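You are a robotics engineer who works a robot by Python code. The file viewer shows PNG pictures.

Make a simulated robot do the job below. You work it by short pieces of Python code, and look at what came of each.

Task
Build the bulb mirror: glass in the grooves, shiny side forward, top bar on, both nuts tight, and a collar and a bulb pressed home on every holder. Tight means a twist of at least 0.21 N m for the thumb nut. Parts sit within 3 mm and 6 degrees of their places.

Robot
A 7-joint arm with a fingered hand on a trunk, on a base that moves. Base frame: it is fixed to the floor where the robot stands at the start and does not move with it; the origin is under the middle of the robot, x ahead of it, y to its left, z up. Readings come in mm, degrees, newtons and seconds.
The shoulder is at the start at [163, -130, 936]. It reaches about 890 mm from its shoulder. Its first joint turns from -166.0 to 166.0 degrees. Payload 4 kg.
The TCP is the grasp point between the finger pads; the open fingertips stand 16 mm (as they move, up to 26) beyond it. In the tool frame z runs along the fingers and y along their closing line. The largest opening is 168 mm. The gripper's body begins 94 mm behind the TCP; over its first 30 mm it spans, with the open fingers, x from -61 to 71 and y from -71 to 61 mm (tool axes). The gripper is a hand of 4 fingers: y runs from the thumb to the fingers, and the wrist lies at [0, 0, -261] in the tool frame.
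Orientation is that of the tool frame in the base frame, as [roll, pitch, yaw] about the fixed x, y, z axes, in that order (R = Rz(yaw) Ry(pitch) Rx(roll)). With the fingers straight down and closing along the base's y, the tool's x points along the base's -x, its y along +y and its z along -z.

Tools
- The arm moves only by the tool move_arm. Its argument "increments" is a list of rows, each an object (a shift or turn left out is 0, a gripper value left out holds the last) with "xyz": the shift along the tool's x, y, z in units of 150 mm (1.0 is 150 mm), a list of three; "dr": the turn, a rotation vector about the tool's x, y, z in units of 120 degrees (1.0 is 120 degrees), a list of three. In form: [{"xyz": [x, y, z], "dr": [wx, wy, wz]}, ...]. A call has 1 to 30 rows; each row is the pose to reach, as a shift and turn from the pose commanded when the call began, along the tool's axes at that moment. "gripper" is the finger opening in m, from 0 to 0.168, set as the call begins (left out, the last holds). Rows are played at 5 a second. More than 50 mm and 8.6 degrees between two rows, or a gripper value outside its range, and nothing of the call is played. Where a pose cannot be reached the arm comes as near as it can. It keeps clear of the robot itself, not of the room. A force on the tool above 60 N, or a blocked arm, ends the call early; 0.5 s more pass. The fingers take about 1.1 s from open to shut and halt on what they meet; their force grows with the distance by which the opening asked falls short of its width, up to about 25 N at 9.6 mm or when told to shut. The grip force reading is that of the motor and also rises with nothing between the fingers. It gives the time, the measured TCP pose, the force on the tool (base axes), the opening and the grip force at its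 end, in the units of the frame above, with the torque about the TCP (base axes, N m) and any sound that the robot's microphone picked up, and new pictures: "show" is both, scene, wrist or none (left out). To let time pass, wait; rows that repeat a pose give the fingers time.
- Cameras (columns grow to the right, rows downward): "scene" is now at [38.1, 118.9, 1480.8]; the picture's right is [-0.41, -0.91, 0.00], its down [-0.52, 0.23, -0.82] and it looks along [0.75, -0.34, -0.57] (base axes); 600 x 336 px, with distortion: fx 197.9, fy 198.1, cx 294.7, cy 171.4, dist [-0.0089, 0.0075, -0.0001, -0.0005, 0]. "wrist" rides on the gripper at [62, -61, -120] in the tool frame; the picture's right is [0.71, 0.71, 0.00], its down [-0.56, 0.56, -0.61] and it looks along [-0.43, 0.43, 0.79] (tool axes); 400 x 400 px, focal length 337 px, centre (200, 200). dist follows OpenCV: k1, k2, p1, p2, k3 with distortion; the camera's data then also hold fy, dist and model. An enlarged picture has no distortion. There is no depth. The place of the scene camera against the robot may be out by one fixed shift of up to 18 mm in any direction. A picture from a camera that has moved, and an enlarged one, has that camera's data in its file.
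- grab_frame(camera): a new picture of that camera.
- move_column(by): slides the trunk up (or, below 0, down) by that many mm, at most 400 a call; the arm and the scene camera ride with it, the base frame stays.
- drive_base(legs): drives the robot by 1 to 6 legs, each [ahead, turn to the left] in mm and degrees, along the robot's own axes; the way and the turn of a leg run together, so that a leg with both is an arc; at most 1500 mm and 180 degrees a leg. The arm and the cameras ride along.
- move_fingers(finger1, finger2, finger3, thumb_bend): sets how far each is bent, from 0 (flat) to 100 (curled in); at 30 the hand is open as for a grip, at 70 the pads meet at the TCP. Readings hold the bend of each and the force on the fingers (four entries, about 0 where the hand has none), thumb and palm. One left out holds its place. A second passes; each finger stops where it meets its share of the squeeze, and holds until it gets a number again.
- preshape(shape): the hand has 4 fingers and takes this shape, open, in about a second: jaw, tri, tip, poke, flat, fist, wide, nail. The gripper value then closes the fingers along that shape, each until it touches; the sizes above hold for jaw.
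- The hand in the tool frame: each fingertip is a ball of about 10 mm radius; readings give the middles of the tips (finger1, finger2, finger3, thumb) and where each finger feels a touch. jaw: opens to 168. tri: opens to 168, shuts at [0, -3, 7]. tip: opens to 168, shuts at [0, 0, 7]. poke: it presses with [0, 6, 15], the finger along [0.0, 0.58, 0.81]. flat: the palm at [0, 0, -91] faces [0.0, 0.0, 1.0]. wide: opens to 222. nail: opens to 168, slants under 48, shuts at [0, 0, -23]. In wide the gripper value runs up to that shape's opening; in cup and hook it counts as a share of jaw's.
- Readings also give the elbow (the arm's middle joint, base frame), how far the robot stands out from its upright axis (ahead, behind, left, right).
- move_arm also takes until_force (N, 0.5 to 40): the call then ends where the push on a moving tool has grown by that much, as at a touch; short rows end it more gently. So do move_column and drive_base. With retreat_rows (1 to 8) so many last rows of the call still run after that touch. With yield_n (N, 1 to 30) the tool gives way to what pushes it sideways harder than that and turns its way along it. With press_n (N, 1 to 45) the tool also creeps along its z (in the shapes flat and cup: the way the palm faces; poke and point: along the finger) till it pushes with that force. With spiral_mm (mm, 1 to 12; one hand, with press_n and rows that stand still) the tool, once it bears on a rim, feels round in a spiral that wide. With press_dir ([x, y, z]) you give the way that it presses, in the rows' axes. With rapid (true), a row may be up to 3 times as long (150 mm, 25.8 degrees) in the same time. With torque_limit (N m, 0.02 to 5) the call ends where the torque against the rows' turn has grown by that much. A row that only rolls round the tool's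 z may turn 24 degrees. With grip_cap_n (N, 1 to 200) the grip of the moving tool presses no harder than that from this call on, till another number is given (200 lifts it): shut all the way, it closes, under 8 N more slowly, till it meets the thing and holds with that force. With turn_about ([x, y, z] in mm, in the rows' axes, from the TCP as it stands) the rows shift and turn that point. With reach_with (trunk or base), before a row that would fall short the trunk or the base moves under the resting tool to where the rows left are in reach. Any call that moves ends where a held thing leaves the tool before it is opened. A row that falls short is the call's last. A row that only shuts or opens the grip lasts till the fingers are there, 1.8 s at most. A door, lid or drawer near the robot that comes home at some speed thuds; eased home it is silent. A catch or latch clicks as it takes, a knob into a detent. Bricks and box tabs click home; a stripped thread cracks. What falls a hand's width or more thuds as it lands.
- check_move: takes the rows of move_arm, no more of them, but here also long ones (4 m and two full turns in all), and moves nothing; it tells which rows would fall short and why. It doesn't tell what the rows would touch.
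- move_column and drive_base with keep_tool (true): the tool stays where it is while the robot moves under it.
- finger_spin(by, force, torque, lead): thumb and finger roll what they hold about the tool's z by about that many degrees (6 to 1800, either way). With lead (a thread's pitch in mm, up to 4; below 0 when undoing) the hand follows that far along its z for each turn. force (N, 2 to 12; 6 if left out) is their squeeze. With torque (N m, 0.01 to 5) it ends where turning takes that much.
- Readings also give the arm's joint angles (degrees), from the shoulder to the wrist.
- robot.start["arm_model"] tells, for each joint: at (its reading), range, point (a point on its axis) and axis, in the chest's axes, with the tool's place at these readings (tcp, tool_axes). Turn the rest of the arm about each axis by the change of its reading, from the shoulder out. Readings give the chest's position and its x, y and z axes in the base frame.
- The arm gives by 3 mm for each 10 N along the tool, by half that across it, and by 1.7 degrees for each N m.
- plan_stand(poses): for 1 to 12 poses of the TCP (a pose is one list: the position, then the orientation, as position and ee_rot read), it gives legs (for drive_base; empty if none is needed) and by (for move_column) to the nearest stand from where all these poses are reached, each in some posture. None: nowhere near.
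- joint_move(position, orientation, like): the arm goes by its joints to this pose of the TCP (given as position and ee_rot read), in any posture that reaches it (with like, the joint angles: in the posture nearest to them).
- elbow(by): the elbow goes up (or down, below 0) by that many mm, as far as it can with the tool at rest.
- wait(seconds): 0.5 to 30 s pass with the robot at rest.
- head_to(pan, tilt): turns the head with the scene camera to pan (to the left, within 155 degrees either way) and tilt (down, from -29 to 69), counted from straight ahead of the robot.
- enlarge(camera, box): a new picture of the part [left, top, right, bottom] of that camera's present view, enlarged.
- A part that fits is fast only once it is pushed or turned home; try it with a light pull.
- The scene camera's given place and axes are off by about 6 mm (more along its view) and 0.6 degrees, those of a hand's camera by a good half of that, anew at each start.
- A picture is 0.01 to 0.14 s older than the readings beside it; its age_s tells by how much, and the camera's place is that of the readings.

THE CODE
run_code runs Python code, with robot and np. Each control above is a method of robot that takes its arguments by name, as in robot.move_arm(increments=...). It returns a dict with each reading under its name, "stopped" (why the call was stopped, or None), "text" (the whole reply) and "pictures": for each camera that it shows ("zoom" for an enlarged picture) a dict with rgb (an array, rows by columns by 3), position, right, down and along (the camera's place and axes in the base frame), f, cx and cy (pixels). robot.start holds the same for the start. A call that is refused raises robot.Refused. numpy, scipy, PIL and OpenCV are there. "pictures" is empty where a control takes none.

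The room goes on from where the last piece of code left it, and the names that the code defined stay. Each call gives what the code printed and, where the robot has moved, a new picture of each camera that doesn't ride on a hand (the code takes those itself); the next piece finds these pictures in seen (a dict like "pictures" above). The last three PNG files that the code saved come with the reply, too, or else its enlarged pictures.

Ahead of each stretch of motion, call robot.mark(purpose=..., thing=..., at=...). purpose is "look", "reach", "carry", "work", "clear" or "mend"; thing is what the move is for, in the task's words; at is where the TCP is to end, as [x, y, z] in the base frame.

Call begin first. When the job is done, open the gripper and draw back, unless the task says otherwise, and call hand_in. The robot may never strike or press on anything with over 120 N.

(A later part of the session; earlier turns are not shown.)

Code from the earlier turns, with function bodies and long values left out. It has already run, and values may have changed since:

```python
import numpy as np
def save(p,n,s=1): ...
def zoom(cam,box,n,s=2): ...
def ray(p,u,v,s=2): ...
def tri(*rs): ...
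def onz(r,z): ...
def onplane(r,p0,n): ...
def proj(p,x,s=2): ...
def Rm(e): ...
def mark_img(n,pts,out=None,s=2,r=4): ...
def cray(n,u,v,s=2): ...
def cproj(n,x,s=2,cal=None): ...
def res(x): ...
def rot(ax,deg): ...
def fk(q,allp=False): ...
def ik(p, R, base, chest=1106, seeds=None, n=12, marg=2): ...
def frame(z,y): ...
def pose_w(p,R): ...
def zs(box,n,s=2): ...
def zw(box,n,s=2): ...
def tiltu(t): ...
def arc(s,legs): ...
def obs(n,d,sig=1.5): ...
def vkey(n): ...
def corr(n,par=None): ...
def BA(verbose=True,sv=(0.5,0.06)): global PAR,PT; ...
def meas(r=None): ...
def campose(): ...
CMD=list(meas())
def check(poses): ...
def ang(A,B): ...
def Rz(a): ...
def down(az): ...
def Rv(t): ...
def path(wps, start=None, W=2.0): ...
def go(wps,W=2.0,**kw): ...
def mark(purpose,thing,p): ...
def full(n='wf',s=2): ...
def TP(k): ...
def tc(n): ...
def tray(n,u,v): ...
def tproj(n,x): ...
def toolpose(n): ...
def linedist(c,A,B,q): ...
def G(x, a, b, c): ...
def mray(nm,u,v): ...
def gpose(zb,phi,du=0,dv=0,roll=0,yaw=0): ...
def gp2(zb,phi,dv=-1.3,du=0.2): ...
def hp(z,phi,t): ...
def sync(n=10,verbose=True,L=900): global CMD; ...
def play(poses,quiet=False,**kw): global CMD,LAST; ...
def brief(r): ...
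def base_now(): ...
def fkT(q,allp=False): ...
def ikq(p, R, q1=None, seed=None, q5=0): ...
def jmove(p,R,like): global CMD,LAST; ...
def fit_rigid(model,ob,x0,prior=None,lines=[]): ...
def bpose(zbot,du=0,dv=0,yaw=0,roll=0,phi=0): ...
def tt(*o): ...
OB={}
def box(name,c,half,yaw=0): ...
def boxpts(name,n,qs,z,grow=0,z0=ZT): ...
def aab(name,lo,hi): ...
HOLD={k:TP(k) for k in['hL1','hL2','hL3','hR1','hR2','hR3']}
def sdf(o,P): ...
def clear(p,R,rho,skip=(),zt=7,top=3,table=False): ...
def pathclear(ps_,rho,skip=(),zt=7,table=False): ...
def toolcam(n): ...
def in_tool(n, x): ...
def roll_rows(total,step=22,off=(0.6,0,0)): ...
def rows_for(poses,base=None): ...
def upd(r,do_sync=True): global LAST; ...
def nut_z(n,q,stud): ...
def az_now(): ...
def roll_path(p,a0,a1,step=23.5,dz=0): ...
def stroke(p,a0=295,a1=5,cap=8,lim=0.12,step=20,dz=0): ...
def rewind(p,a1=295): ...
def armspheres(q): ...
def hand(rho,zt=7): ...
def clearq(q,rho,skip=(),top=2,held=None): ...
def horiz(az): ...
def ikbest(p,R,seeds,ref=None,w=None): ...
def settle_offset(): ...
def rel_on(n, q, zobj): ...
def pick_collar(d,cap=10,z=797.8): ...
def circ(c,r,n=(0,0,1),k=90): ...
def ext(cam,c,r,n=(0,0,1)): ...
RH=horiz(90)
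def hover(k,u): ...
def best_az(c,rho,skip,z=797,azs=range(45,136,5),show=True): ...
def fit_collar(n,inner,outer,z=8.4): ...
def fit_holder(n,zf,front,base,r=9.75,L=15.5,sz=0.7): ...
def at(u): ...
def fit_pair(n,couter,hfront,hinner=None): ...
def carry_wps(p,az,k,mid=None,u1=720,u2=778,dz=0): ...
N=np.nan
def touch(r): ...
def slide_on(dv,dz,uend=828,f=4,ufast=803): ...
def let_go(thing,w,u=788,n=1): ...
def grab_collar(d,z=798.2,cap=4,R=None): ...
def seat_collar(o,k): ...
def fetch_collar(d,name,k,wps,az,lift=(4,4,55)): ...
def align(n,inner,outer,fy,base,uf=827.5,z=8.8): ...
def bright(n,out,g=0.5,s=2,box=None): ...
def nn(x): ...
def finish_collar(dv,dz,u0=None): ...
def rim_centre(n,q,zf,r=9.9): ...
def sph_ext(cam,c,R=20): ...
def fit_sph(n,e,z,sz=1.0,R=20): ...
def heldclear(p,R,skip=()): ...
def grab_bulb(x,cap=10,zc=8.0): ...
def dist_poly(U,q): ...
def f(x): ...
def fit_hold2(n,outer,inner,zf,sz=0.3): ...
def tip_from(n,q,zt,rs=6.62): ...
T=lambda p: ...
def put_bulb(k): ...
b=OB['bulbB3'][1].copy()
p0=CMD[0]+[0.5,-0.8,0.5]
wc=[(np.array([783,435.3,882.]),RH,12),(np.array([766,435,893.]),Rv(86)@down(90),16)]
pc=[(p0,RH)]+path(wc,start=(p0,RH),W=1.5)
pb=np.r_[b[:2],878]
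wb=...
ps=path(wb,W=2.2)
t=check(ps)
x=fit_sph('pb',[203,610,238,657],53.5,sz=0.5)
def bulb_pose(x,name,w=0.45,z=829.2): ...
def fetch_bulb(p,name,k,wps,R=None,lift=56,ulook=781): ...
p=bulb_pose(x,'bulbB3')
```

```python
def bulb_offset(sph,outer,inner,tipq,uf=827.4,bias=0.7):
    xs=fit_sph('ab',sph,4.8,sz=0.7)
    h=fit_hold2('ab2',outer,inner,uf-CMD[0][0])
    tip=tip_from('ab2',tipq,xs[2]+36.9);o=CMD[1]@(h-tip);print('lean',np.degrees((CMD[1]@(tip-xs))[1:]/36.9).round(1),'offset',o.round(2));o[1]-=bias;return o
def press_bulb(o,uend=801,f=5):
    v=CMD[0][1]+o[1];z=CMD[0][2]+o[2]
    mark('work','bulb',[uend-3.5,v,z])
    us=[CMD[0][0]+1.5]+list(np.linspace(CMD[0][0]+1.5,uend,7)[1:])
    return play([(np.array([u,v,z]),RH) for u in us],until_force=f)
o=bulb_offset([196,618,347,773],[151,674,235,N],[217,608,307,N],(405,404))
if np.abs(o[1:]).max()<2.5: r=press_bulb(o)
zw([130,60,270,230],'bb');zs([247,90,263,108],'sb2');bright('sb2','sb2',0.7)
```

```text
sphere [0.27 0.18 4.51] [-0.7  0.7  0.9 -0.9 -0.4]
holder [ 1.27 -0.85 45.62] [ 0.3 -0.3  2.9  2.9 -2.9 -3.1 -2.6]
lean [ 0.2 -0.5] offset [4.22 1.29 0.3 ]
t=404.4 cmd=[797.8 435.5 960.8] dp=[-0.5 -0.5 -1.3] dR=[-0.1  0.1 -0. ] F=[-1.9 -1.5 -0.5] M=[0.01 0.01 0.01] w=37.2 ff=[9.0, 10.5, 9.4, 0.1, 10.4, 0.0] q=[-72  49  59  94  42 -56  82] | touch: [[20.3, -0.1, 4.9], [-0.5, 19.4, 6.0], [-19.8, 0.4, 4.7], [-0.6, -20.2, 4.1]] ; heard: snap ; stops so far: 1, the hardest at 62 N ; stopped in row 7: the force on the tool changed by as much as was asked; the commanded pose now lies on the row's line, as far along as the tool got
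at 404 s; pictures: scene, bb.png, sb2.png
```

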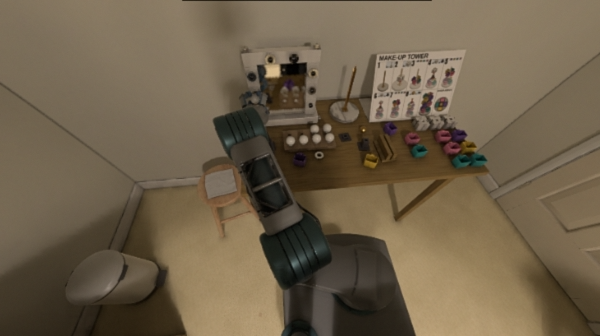

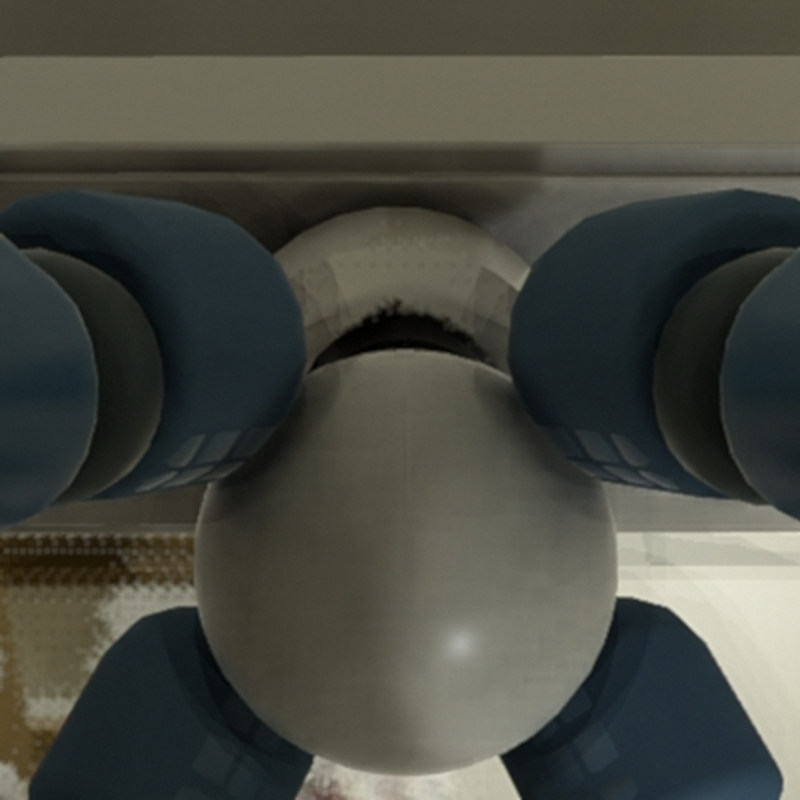

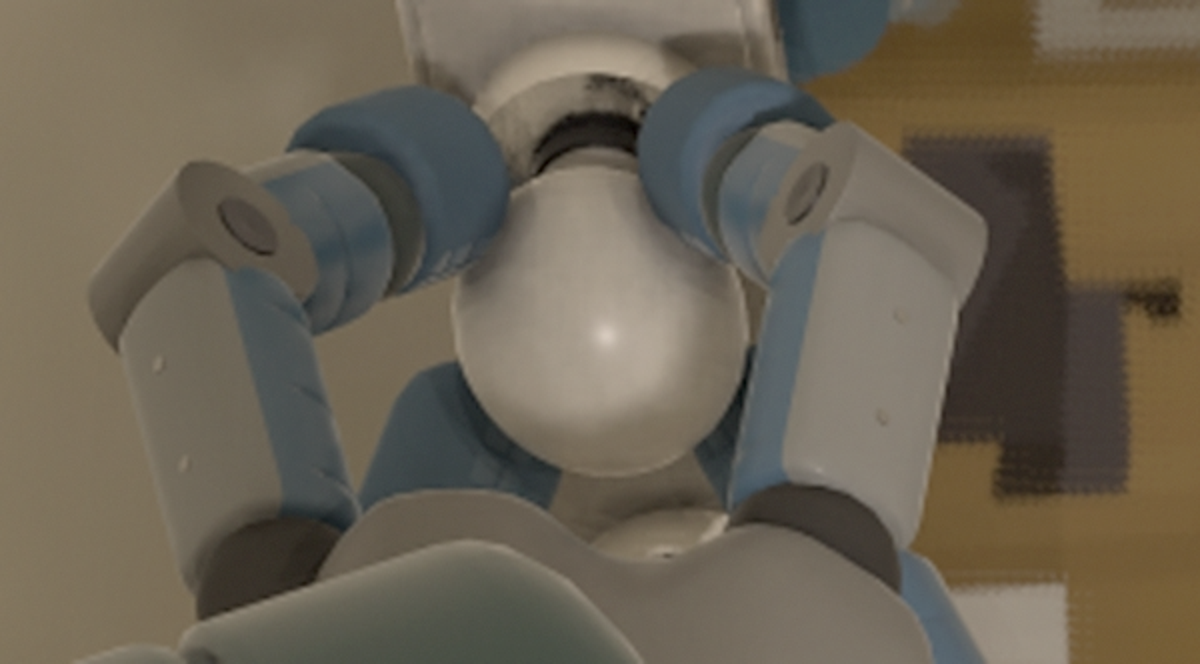

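```python
put_bulb('hL2')
def to_bulb(name,mids,R=None,ub=764,w=0.054):
    R=down(90) if R is None else R
    b=OB[name][1];p0=CMD[0]-[0.8,0.3,0];p1=np.r_[ub,p0[1:]]
    pc=[(p0,RH)]*2+path([(p1,RH,16)],start=(p0,RH),W=1.8)
    pb=np.r_[b[:2],878]
    wb=mids+[(pb+[0,3,30],Rv(2)@R,46),(pb,R,30)]
    ps=path(wb,start=pc[-1],W=2.2);t=check(pc[-1:]+ps);c=pathclear(ps,36.5,skip=(name,))
    q,e=ikq(np.r_[b[:2],829],R,seed=[-25,25,50,73,0,56,44]);print(t[:22],c,'at pick',q.round(),clearq(q,36.5,skip=(name,),top=4))
    if not t.startswith('every') or c[0][1]<8: print(t);return
    mark('clear','bulb',p1);r=play(pc,gripper=w)
    zw([130,40,270,210],'db')
    mark('reach','bulb',np.r_[b[:2],829.2]);r=play(ps)
    zw([130,50,270,190],'pb');return r
r=to_bulb('bulbB2',[(np.array([742,415,962.]),Rv(78)@down(90),35),(np.array([728,290,945.]),Rv(32)@down(90),46)])
zs([235,60,295,130],'sb')
```

```text
every row is in reach
 [('bhL2', 19.5), ('bhL1', 39.6), 0] at pick [-21.  26.  50.  74.  -0.  56.  39.] [('bulbF3', 8.6), ('bulbF1', 8.7), ('bulbF2', 10.9), ('bulbB1', 10.9)]
t=406.6 cmd=[764.  435.2 960.8] dp=[-0.2  0.3 -0.2] dR=[0.1 0.1 0.1] F=[-0.3 -0.   0.3] M=[ 0.04  0.01 -0.01] w=55.0 ff=[0.0, 0.1, 0.1, 0.0, 0.1, 0.0] q=[-79  55  58  99  46 -58  87] | stops so far: 1, the hardest at 62 N
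t=409.9 cmd=[731.7 177.7 878. ] dp=[-0.1  1.3  0.9] dR=[-0. -0.  0.] F=[-0.2 -0.5 -0.9] M=[-0.02  0.    0.02] w=55.0 ff=[0.0, 0.1, 0.0, 0.0, 0.0, 0.0] q=[-20  24  45  74   0  62  39] | stops so far: 1, the hardest at 62 N
at 410 s; pictures: scene, db.png, pb.png, sb.png
```

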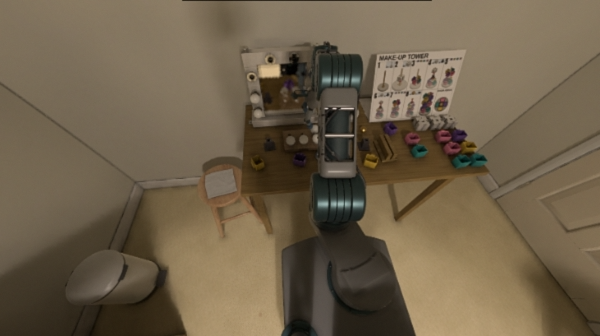

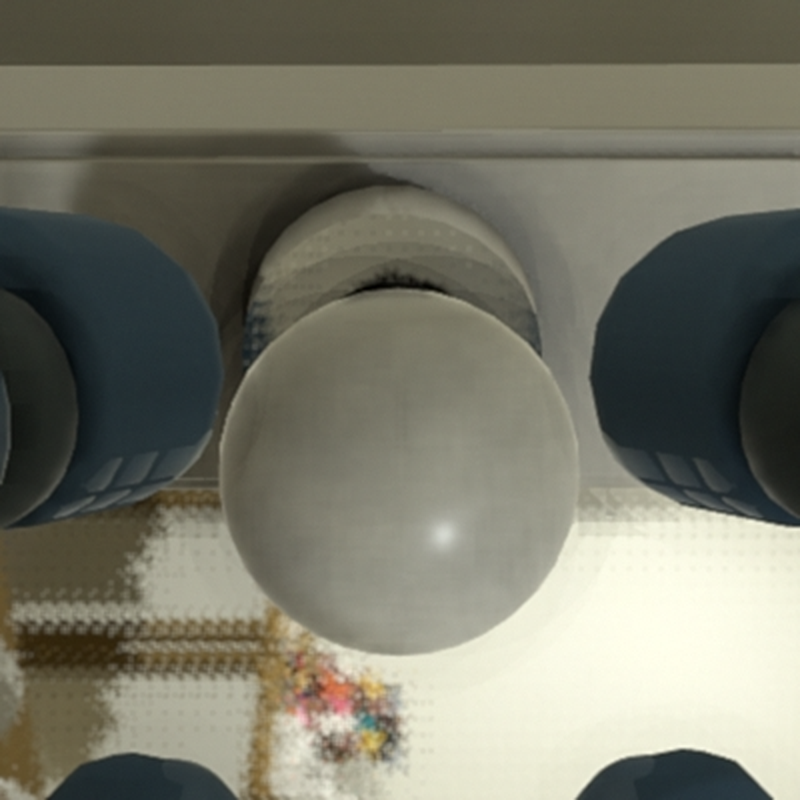

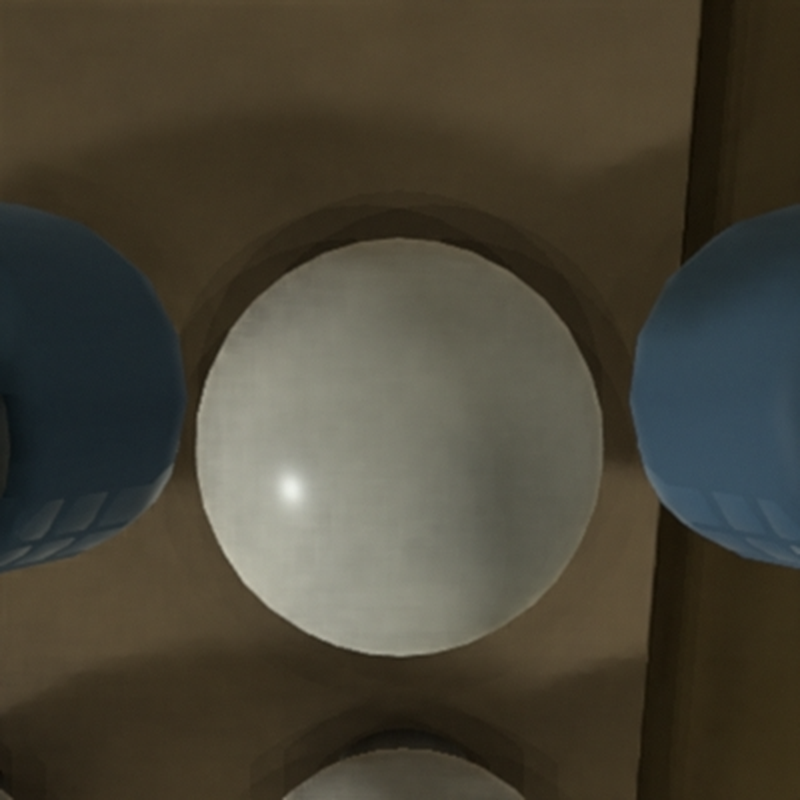

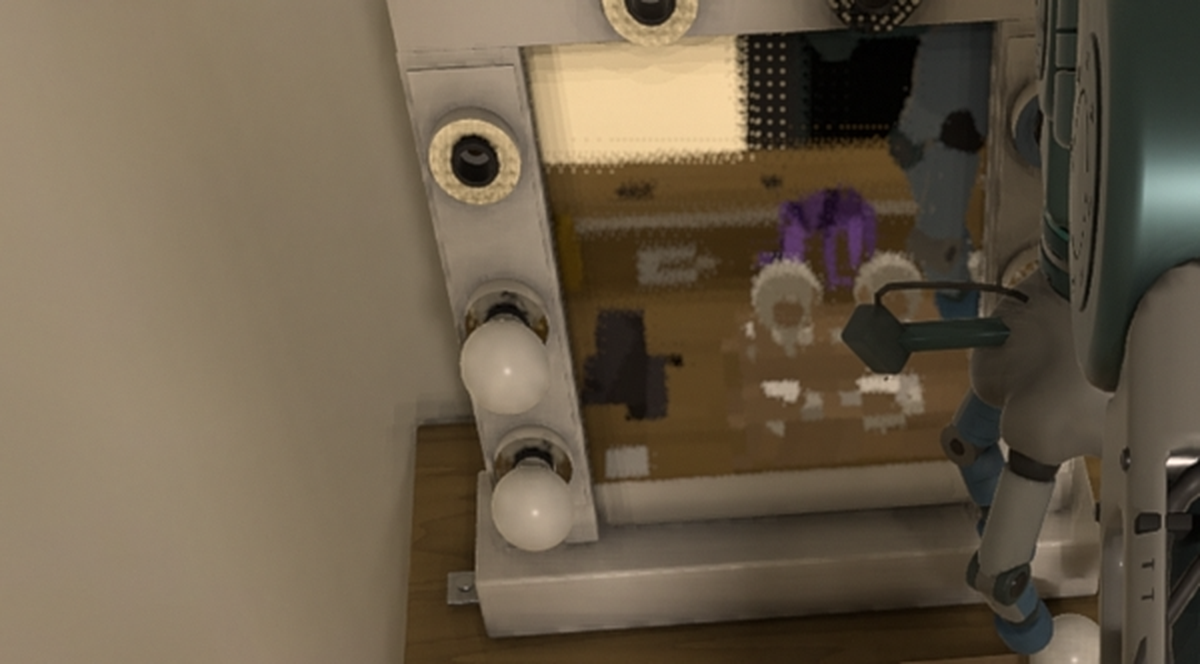

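```python
x=fit_sph('pb',[196,603,238,657],53.5,sz=0.5)
p=bulb_pose(x,'bulbB2')
r=fetch_bulb(p,'bulbB2','hL3',[(np.array([705,290,990.]),Rv(38)@down(90),46),(np.array([735,423,1040.]),Rv(82)@down(90),40),(hover('hL3',769),RH,25)])
def look_bulb(): zw([130,60,270,230],'ab');zw([172,100,228,156],'ab2');bright('ab2','ab2',0.55)
look_bulb()
```

```text
sphere [ 0.09 -0.42 53.62] [-0.8  0.8  0.6 -0.6  0.2]
seen [731.15 178.24] model [731.34 177.67]
[('bulbF2', 11.2), ('bulbB1', 11.6), 0] [('postL', 14.0), ('glass', 31.4), 18]
t=411.3 cmd=[731.3 177.9 829.2] dp=[-0.4  1.4  0.8] dR=[-0.  -0.  -0.1] F=[ 0.4 -0.5 -0.7] M=[ 0.03  0.01 -0.01] w=55.0 ff=[0.0, 0.0, 0.0, 0.0, 0.0, 0.1] q=[-20  24  49  75   0  55  39] | stops so far: 1, the hardest at 62 N
t=412.8 cmd=[731.3 177.9 829.2] dp=[-0.6  1.3  1. ] dR=[-0.  -0.  -0.1] F=[ 0.8  0.3 -0.4] M=[-0.01  0.02  0.03] w=36.9 ff=[8.2, 9.3, 8.2, 0.0, 10.2, 0.0] q=[-20  24  49  75   0  55  39] | mean force: [-0.09, 0.15, 0.08] ; touch: [[20.6, -0.2, 6.9], [0.0, 20.7, 5.6], [-19.5, 0.3, 6.9], [0.2, -19.4, 5.8]] ; stops so far: 1, the hardest at 62 N
t=417.2 cmd=[ 781.   434.9 1040.8] dp=[-0.2 -1.   1.3] dR=[-0.2  0.1  0. ] F=[ 0.4 -0.2  0.3] M=[ 0.   -0.01  0.02] w=36.7 ff=[7.9, 10.6, 8.0, 0.0, 9.4, 0.0] q=[-69  44  42 107  40 -51  78] | touch: [[19.7, 0.6, 5.6], [0.0, 21.3, 5.9], [-19.2, -0.5, 5.5], [-0.2, -19.1, 6.1]] ; stops so far: 1, the hardest at 62 N
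at 417 s; pictures: scene, gb.png, ab.png, ab2.png
```

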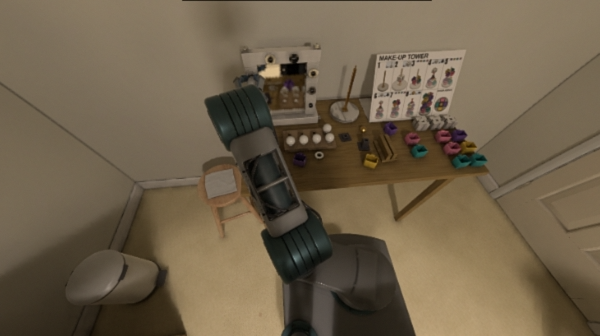

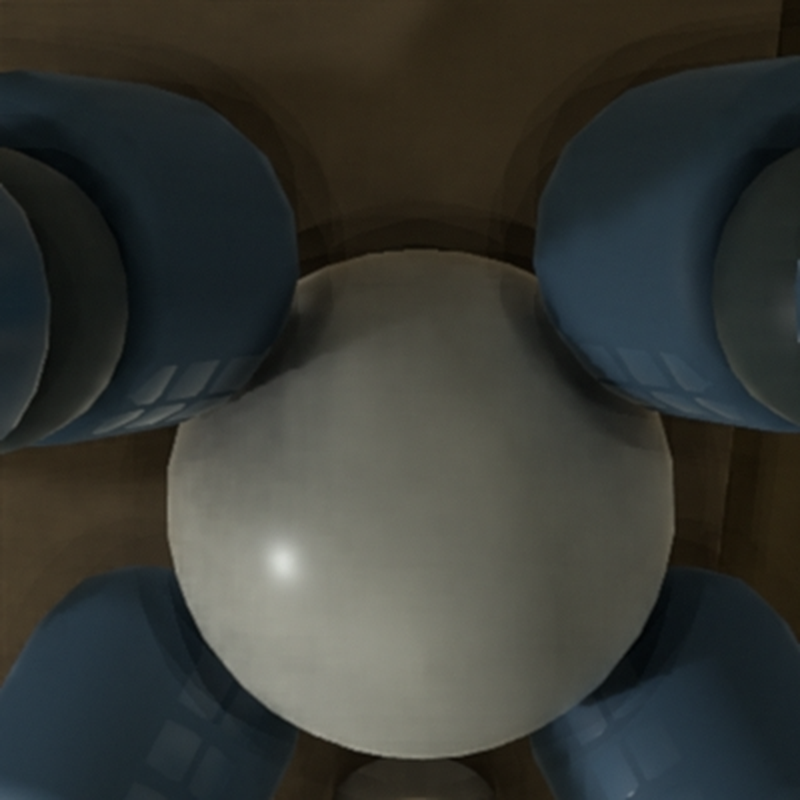

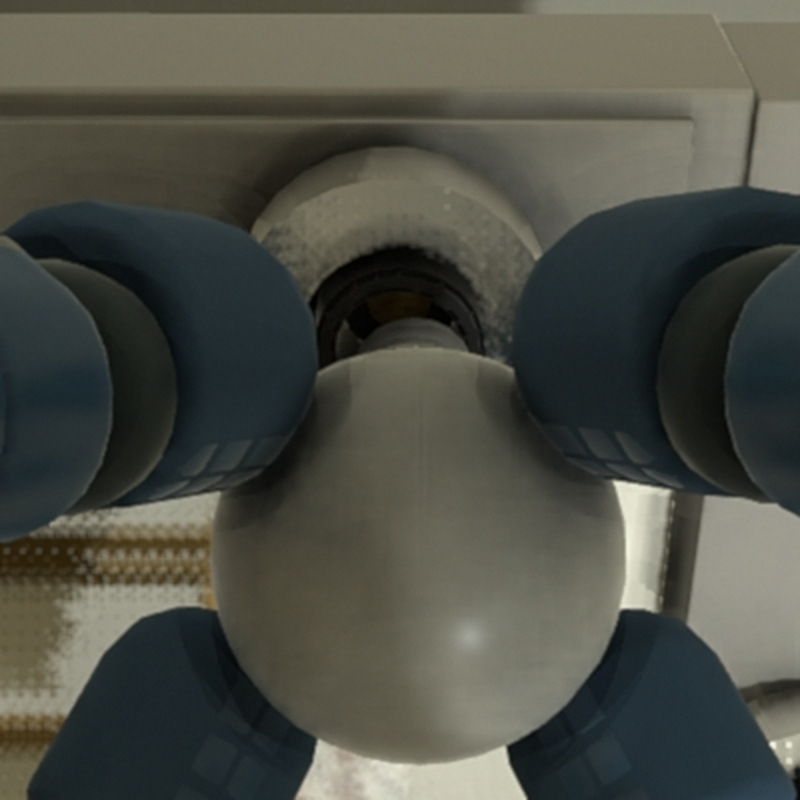

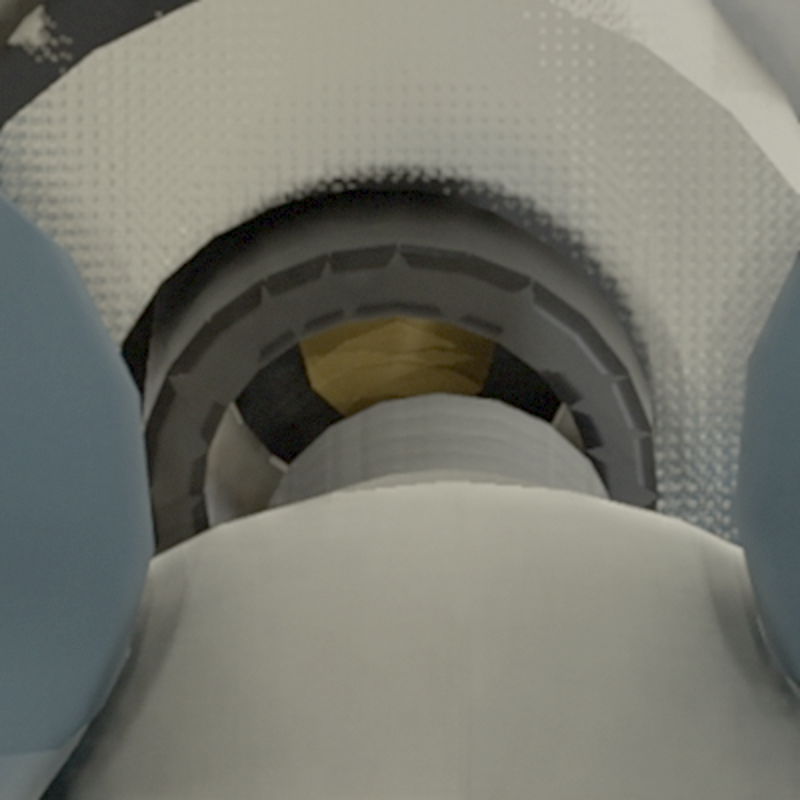

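```python
o=bulb_offset([211,626,346,764],[138,660,243,N],[204,594,315,N],(443,393),bias=0.9)
if np.abs(o[1:]).max()<2.5: r=press_bulb(o)
zw([130,60,270,230],'bb')
```

```text
sphere [0.42 1.6  6.63] [-1.1  1.1  0.1  0.1  2.6]
holder [ 0.66 -0.97 45.7 ] [ 0.2 -0.2  3.   2.7 -2.7 -3.2 -2.3]
lean [ 0.7 -0. ] offset [ 2.17  1.54 -1.62]
t=419.1 cmd=[ 794.9  435.6 1039.1] dp=[-0.2 -0.   0.2] dR=[-0.2  0.1  0.1] F=[-0.1  2.3  1.7] M=[ 0.01 -0.04  0.  ] w=36.9 ff=[8.4, 10.8, 8.1, 0.0, 9.8, 0.0] q=[-67  42  43 104  38 -50  76] | touch: [[19.6, 0.1, 5.3], [-0.1, 21.0, 6.1], [-19.2, 0.1, 5.8], [-0.8, -19.4, 5.6]] ; heard: snap ; stops so far: 1, the hardest at 62 N ; stopped in row 7: the force on the tool changed by as much as was asked; the commanded pose now lies on the row's line, as far along as the tool got
at 419 s; pictures: scene, bb.png
```

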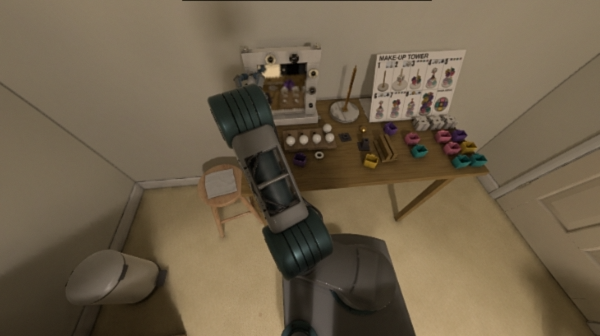

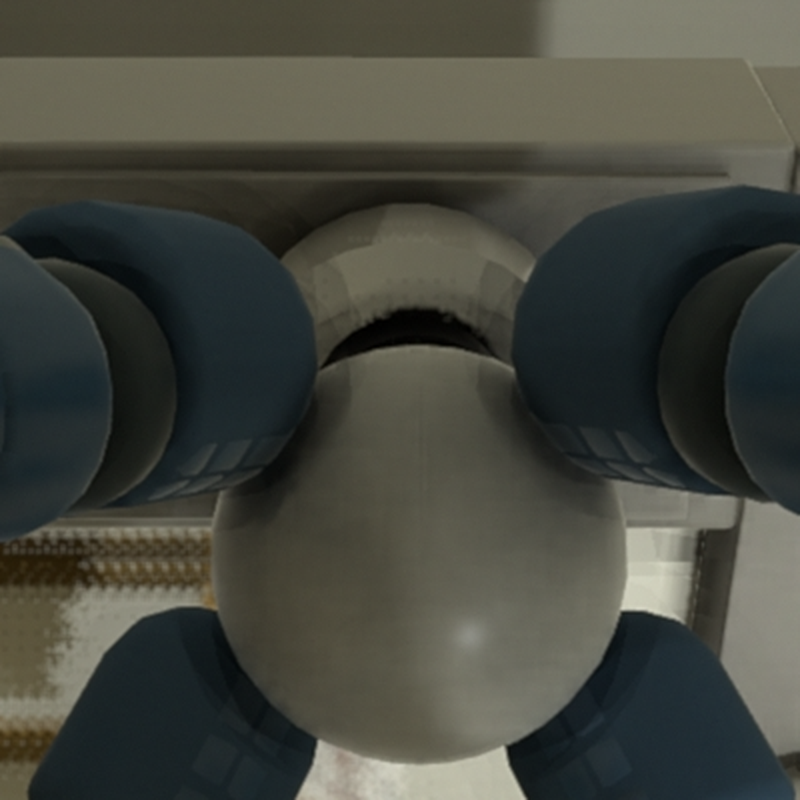

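```python
put_bulb('hL3')
r=to_bulb('bulbB1',[(np.array([742,412,1036.]),Rv(78)@down(90),35),(np.array([722,250,975.]),Rv(32)@down(90),46)])
```

```text
every row is in reach
 [('bhL3', 17.9), ('bhL2', 38.0), 0] at pick [-16.  26.  51.  73.  -0.  56.  33.] [('bulbF2', 8.3), ('bulbF1', 10.9), ('tray', 13.0), ('table', 31.0)]
t=421.3 cmd=[ 764.   435.3 1039.1] dp=[ 0.2 -1.3  0.2] dR=[-0.3  0.3  0.1] F=[-0.9  0.6  0.1] M=[ 0.03  0.03 -0.03] w=54.4 ff=[0.0, 0.1, 0.0, 0.0, 0.1, 0.1] q=[-72  46  41 109  42 -52  80] | stops so far: 1, the hardest at 62 N
t=424.5 cmd=[732.1 117.7 878. ] dp=[ 2.  -0.8 -1.1] dR=[-0.1 -0.1  0.1] F=[-0.2 -0.5  0.2] M=[-0.    0.03 -0.01] w=54.8 ff=[0.0, 0.1, 0.1, 0.1, 0.0, 0.0] q=[-13  23  45  72   0  62  34] | stops so far: 1, the hardest at 62 N
at 425 s; pictures: scene, db.png, pb.png
```

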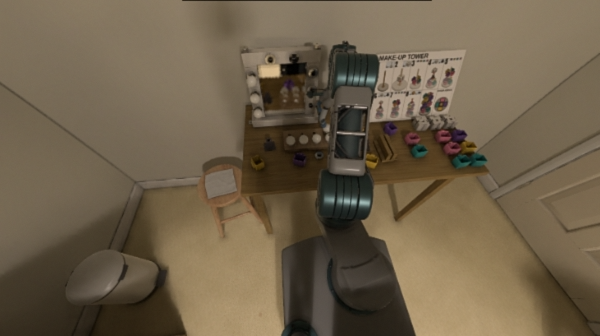

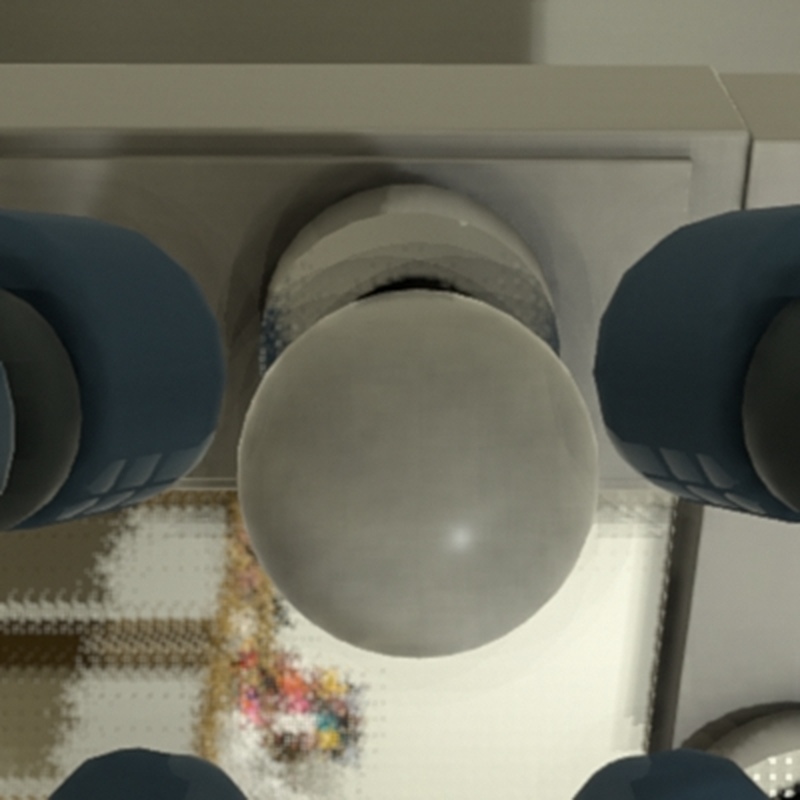

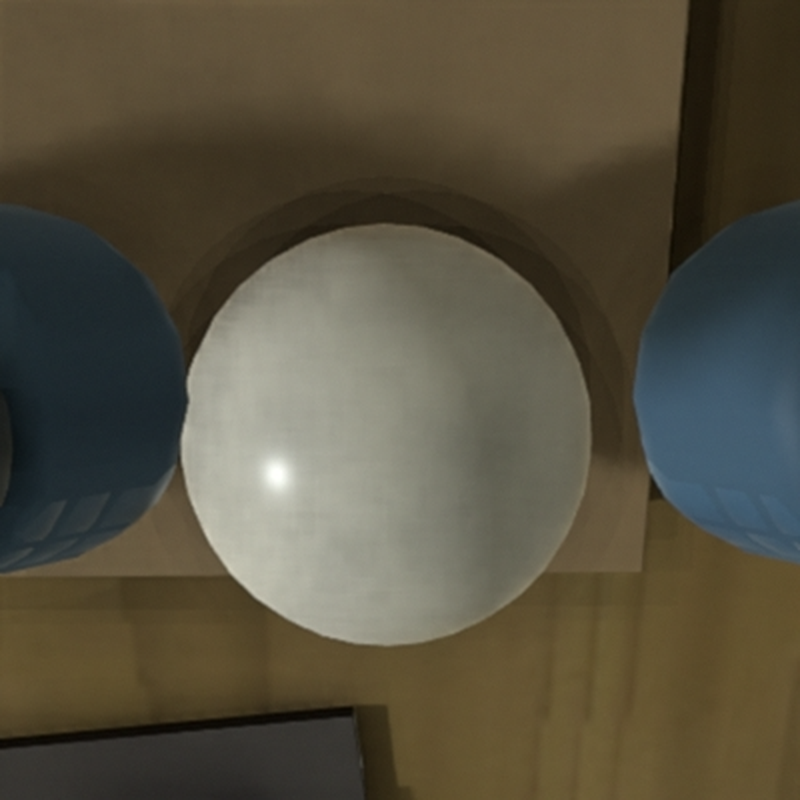

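```python
x=fit_sph('pb',[181,591,223,646],52.8,sz=0.7)
p=bulb_pose(x,'bulbB1',z=828.9)
r=fetch_bulb(p,'bulbB1','hTL',[(np.array([700,215,1015.]),Rv(38)@down(90),46),(np.array([735,345,1100.]),Rv(82)@down(90),40),(hover('hTL',770),RH,25)],ulook=782)
look_bulb()
```

```text
sphere [ 0.33 -2.5  53.06] [-0.9  0.9  0.7 -0.7  0.4]
seen [730.2  119.95] model [731.69 117.73]
[('bulbF1', 10.3), ('bulbF2', 13.0), 0] [('bar', 13.0), ('glass', 32.2), 18]
t=426.0 cmd=[731.  118.7 828.9] dp=[ 1.5 -0.4  0.3] dR=[-0.1 -0.2  0. ] F=[ 0.3 -0.8 -0.2] M=[-0.01 -0.01  0.  ] w=54.8 ff=[0.0, 0.0, 0.1, 0.1, 0.0, 0.0] q=[-14  24  50  75   0  55  34] | stops so far: 1, the hardest at 62 N
t=427.4 cmd=[731.  118.7 828.9] dp=[ 1.5 -0.4  0.3] dR=[-0.1 -0.2  0. ] F=[-0.4 -0.3  0.3] M=[-0.01 -0.01  0.01] w=36.7 ff=[6.5, 6.0, 5.5, 0.1, 6.9, 0.1] q=[-14  24  50  75   0  55  34] | mean force: [-0.13, 0.1, -0.04] ; touch: [[19.0, -0.3, 6.1], [-0.4, 21.2, 5.9], [-19.9, 0.2, 5.9], [-0.3, -18.1, 6.2]] ; stops so far: 1, the hardest at 62 N
at 427 s; pictures: scene, gb.png, ab.png, ab2.png
```

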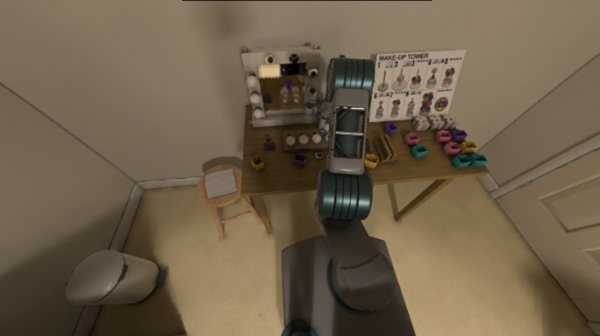

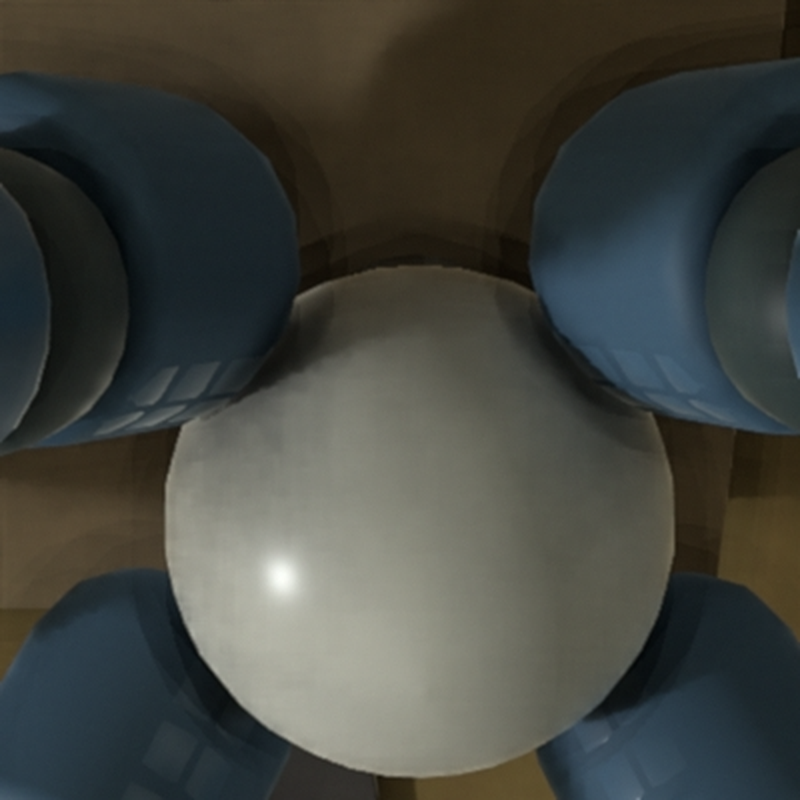

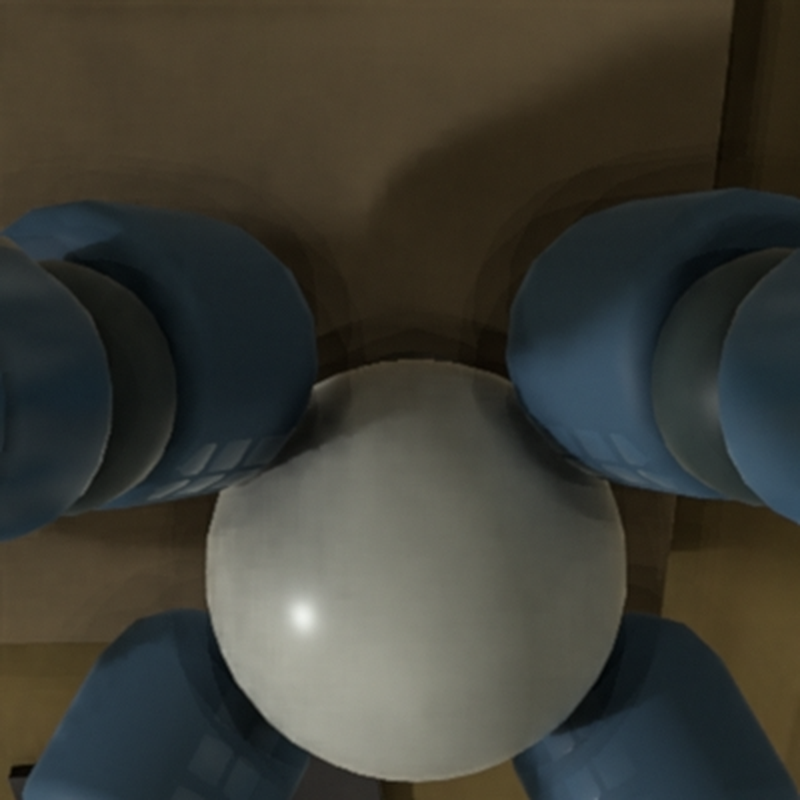

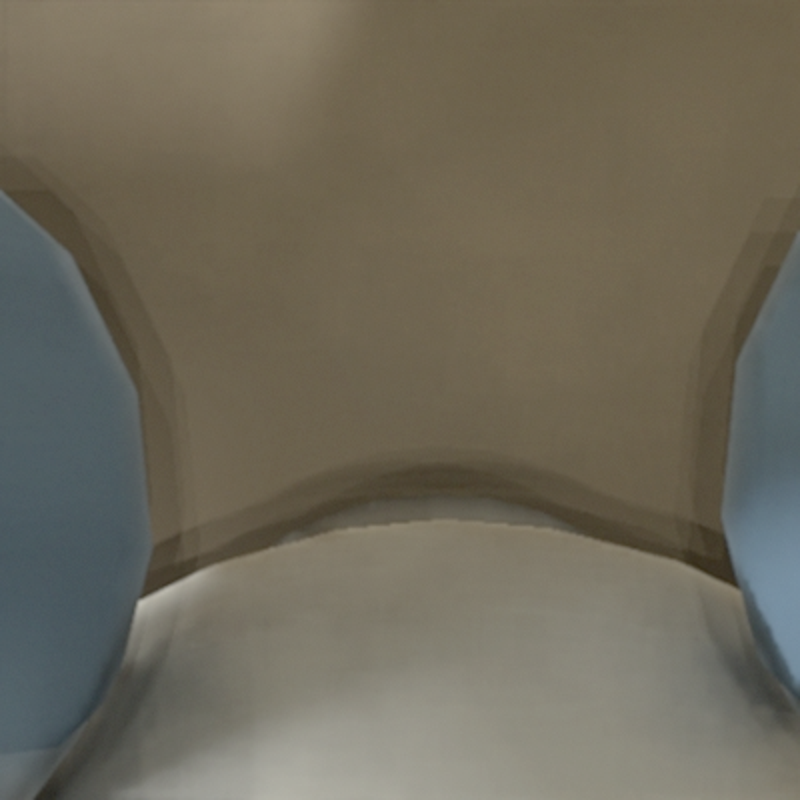

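```python
fit_sph('gb',[165,675,265,777],5,sz=5)
mark('carry','bulb',hover('hTL',799))
p=CMD[0].copy();R=CMD[1]
r=play([(p+[0,0,h],R) for h in (2,5,9)],until_force=6);print(r['fingertips'])
zw([130,90,270,230],'gb2')
```

```text
sphere [-0.04  1.77  4.75] [-0.3  0.3  0.3 -0.3 -0.1]
t=428.4 cmd=[731.  118.7 837.9] dp=[ 0.   1.2 -0.7] dR=[-0.1 -0.2  0. ] F=[-0.4 -0.1 -0.4] M=[ 0.01  0.04 -0.01] w=36.5 ff=[6.3, 6.1, 5.6, 0.0, 6.8, 0.1] q=[-14  24  49  75   0  56  34] | touch: [[18.4, 0.2, 5.7], [-0.4, 21.1, 6.3], [-20.6, -0.2, 7.0], [0.1, -18.6, 5.6]] ; stops so far: 1, the hardest at 62 N
[[26.5, -0.8, 7.0], [0.8, 28.8, 5.3], [-28.6, 0.1, 6.6], [-0.2, -25.2, 5.7]]
at 428 s; pictures: scene, gb2.png
```

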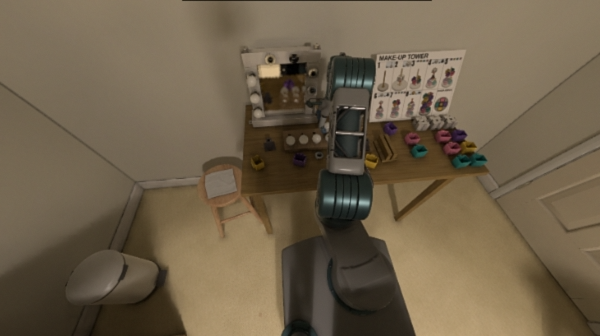

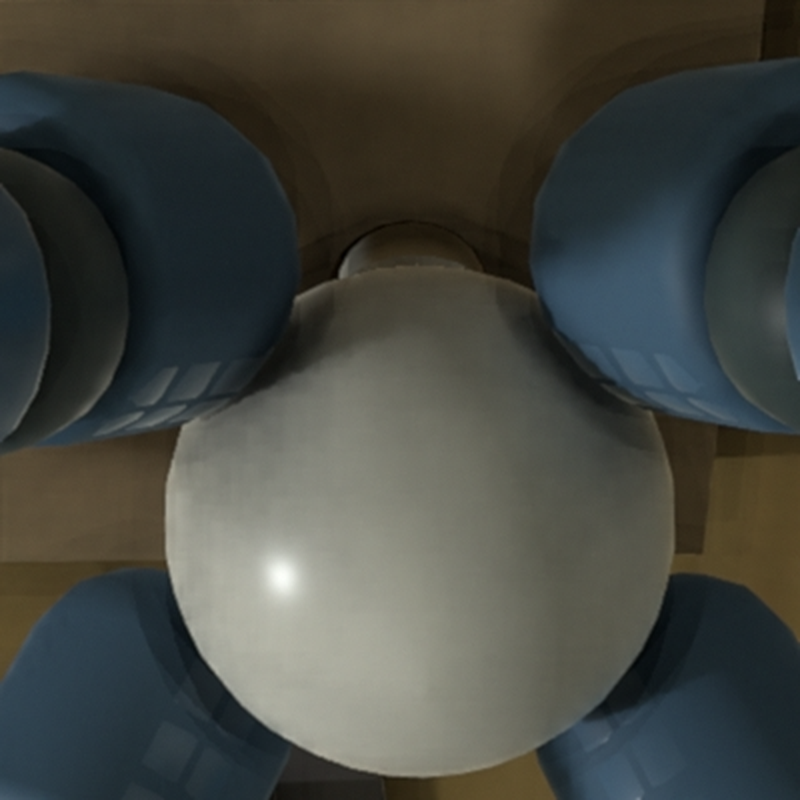

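```python
cmp_=np.array([0,1.0,-0.8])
ps=path([(p+[0,0,16],R,8),(p+[0,0,56],R,22),(np.array([700,215,1015.]),Rv(38)@down(90),46),(np.array([735,345,1100.]),Rv(82)@down(90),40),(hover('hTL',770)+cmp_,RH,25),(hover('hTL',782)+cmp_,RH,10)],W=2.0)
t=check(ps);print(t[:22])
if t.startswith('every'):
    r=play(ps)
    if not r['stopped']: OB.pop('bulbB1')
look_bulb()
```

```text
every row is in reach

t=432.8 cmd=[ 782.   356.4 1103.2] dp=[-0.8 -0.9  0.4] dR=[-0.  -0.  -0.2] F=[-0.9  0.4  0.3] M=[-0.03  0.02  0.01] w=35.6 ff=[6.5, 6.6, 6.7, 0.0, 5.7, 0.0] q=[-57  44  23 120  20 -51  60] | touch: [[19.0, 1.0, 6.3], [0.1, 22.4, 5.8], [-20.6, 0.7, 5.3], [0.3, -18.5, 5.6]] ; stops so far: 1, the hardest at 62 N
at 433 s; pictures: scene, ab.png, ab2.png
```

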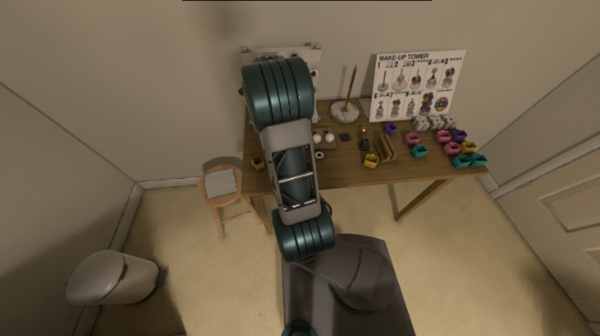

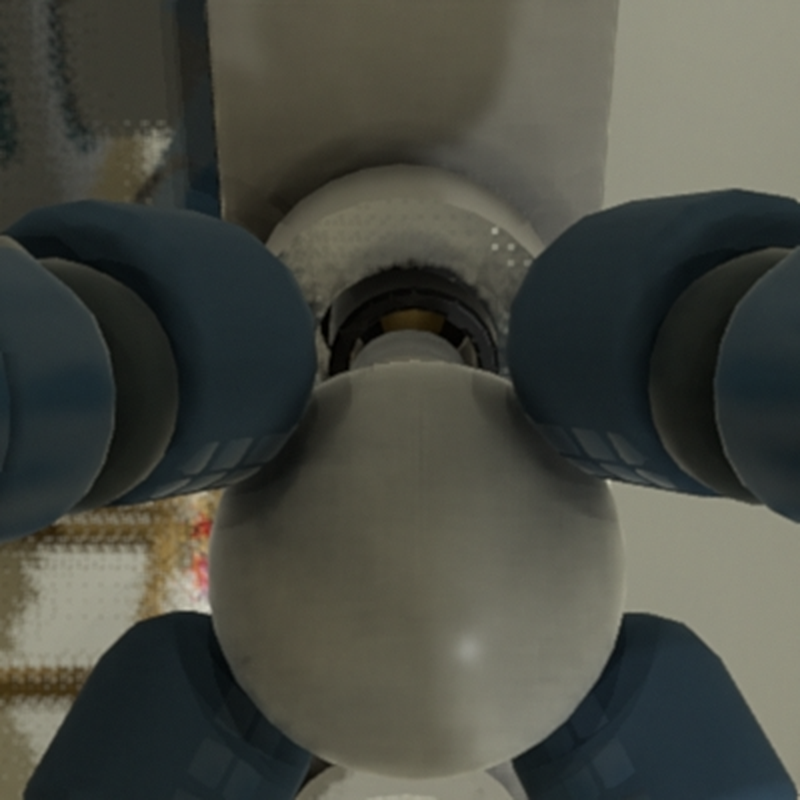

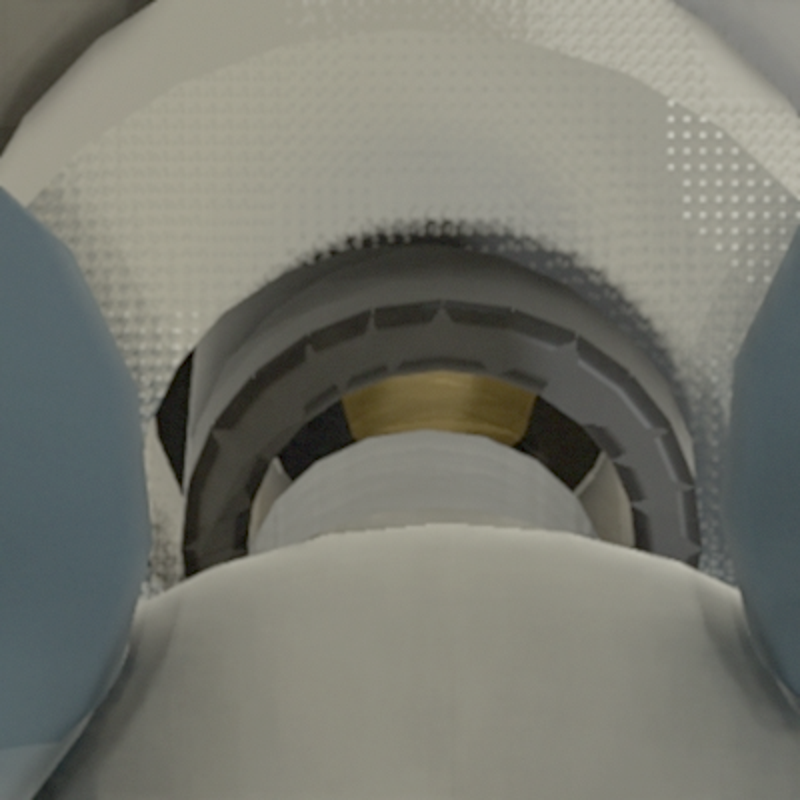

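```python
o=bulb_offset([209,626,360,779],[182,701,299,N],[248,637,370,N],(425,430),uf=829,bias=0.8)
if np.abs(o[1:]).max()<2.5: r=press_bulb(o,uend=802)
zw([130,60,270,230],'bb')
```

```text
sphere [-0.28  2.15  5.51] [-0.6  0.6  0.2 -0.1  1. ]
holder [ 0.2   1.82 45.88] [ 1.4 -0.4  3.   3.3 -4.3 -3.3 -3.7]
lean [ 0.6 -0.9] offset [3.47 0.18 0.69]
t=434.9 cmd=[ 798.2  355.9 1104. ] dp=[-0.9  0.1  0.3] dR=[-0.  -0.  -0.2] F=[-3.  -0.2 -0.2] M=[-0.02 -0.06 -0.04] w=35.6 ff=[8.6, 8.7, 7.9, 0.1, 7.3, 0.0] q=[-56  43  25 117  19 -50  60] | touch: [[19.1, 0.2, 6.0], [-0.6, 20.7, 4.4], [-20.8, 0.1, 5.8], [-0.5, -17.8, 5.7]] ; heard: snap ; stops so far: 1, the hardest at 62 N ; stopped in row 7: the force on the tool changed by as much as was asked; the commanded pose now lies on the row's line, as far along as the tool got
at 435 s; pictures: scene, bb.png
```

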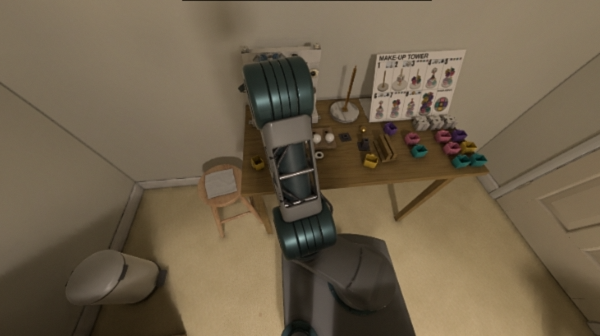

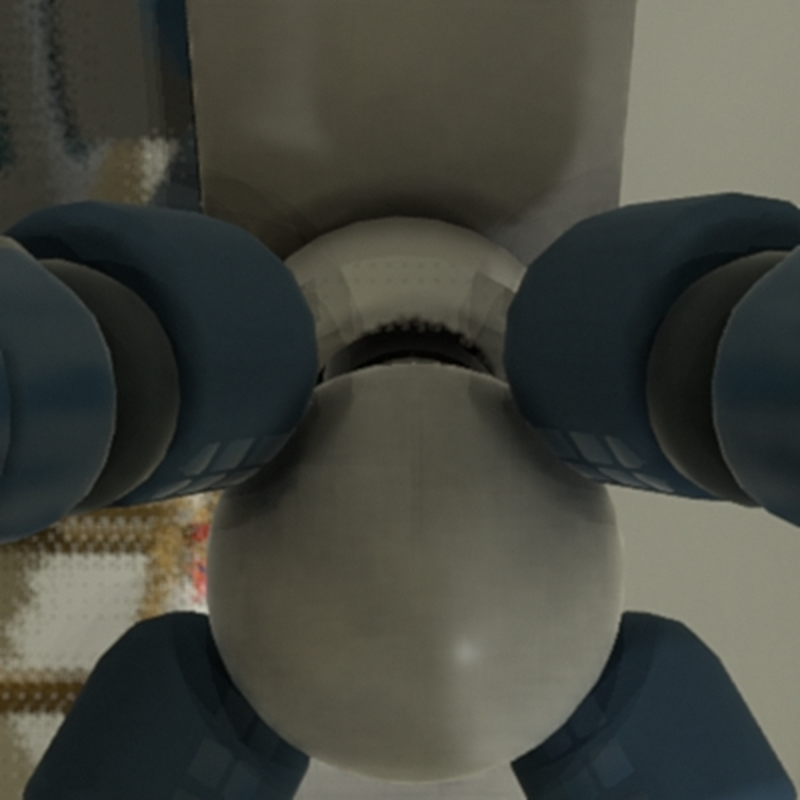

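```python
put_bulb('hTL')
r=to_bulb('bulbF1',[(np.array([738,338,1092.]),Rv(78)@down(90),35),(np.array([690,210,995.]),Rv(32)@down(90),46)])
zs([230,30,340,160],'sb')
```

```text
every row is in reach
 [('bhTL', 18.9), ('bhL3', 44.8), 0] at pick [-19.  33.  40.  93.  -0.  47.  30.] [('bulbF2', 11.0), ('tray', 13.0), ('table', 31.0), ('colD', 38.4)]
t=437.1 cmd=[ 764.   355.6 1104. ] dp=[-0.6  1.3 -0.2] dR=[0.1 0.1 0. ] F=[-0.1  0.2 -0.5] M=[-0.    0.01 -0.04] w=54.1 ff=[0.0, 0.0, 0.0, 0.0, 0.0, 0.2] q=[-59  46  21 124  20 -53  62] | stops so far: 1, the hardest at 62 N
t=440.4 cmd=[671.9 117.2 878. ] dp=[-1.  -1.1 -1. ] dR=[ 0.1  0.1 -0.2] F=[0.4 0.  0.5] M=[0.03 0.01 0.  ] w=54.1 ff=[0.1, 0.1, 0.1, 0.0, 0.1, 0.0] q=[-17  30  34  93   0  54  31] | stops so far: 1, the hardest at 62 N
at 440 s; pictures: scene, db.png, pb.png, sb.png
```

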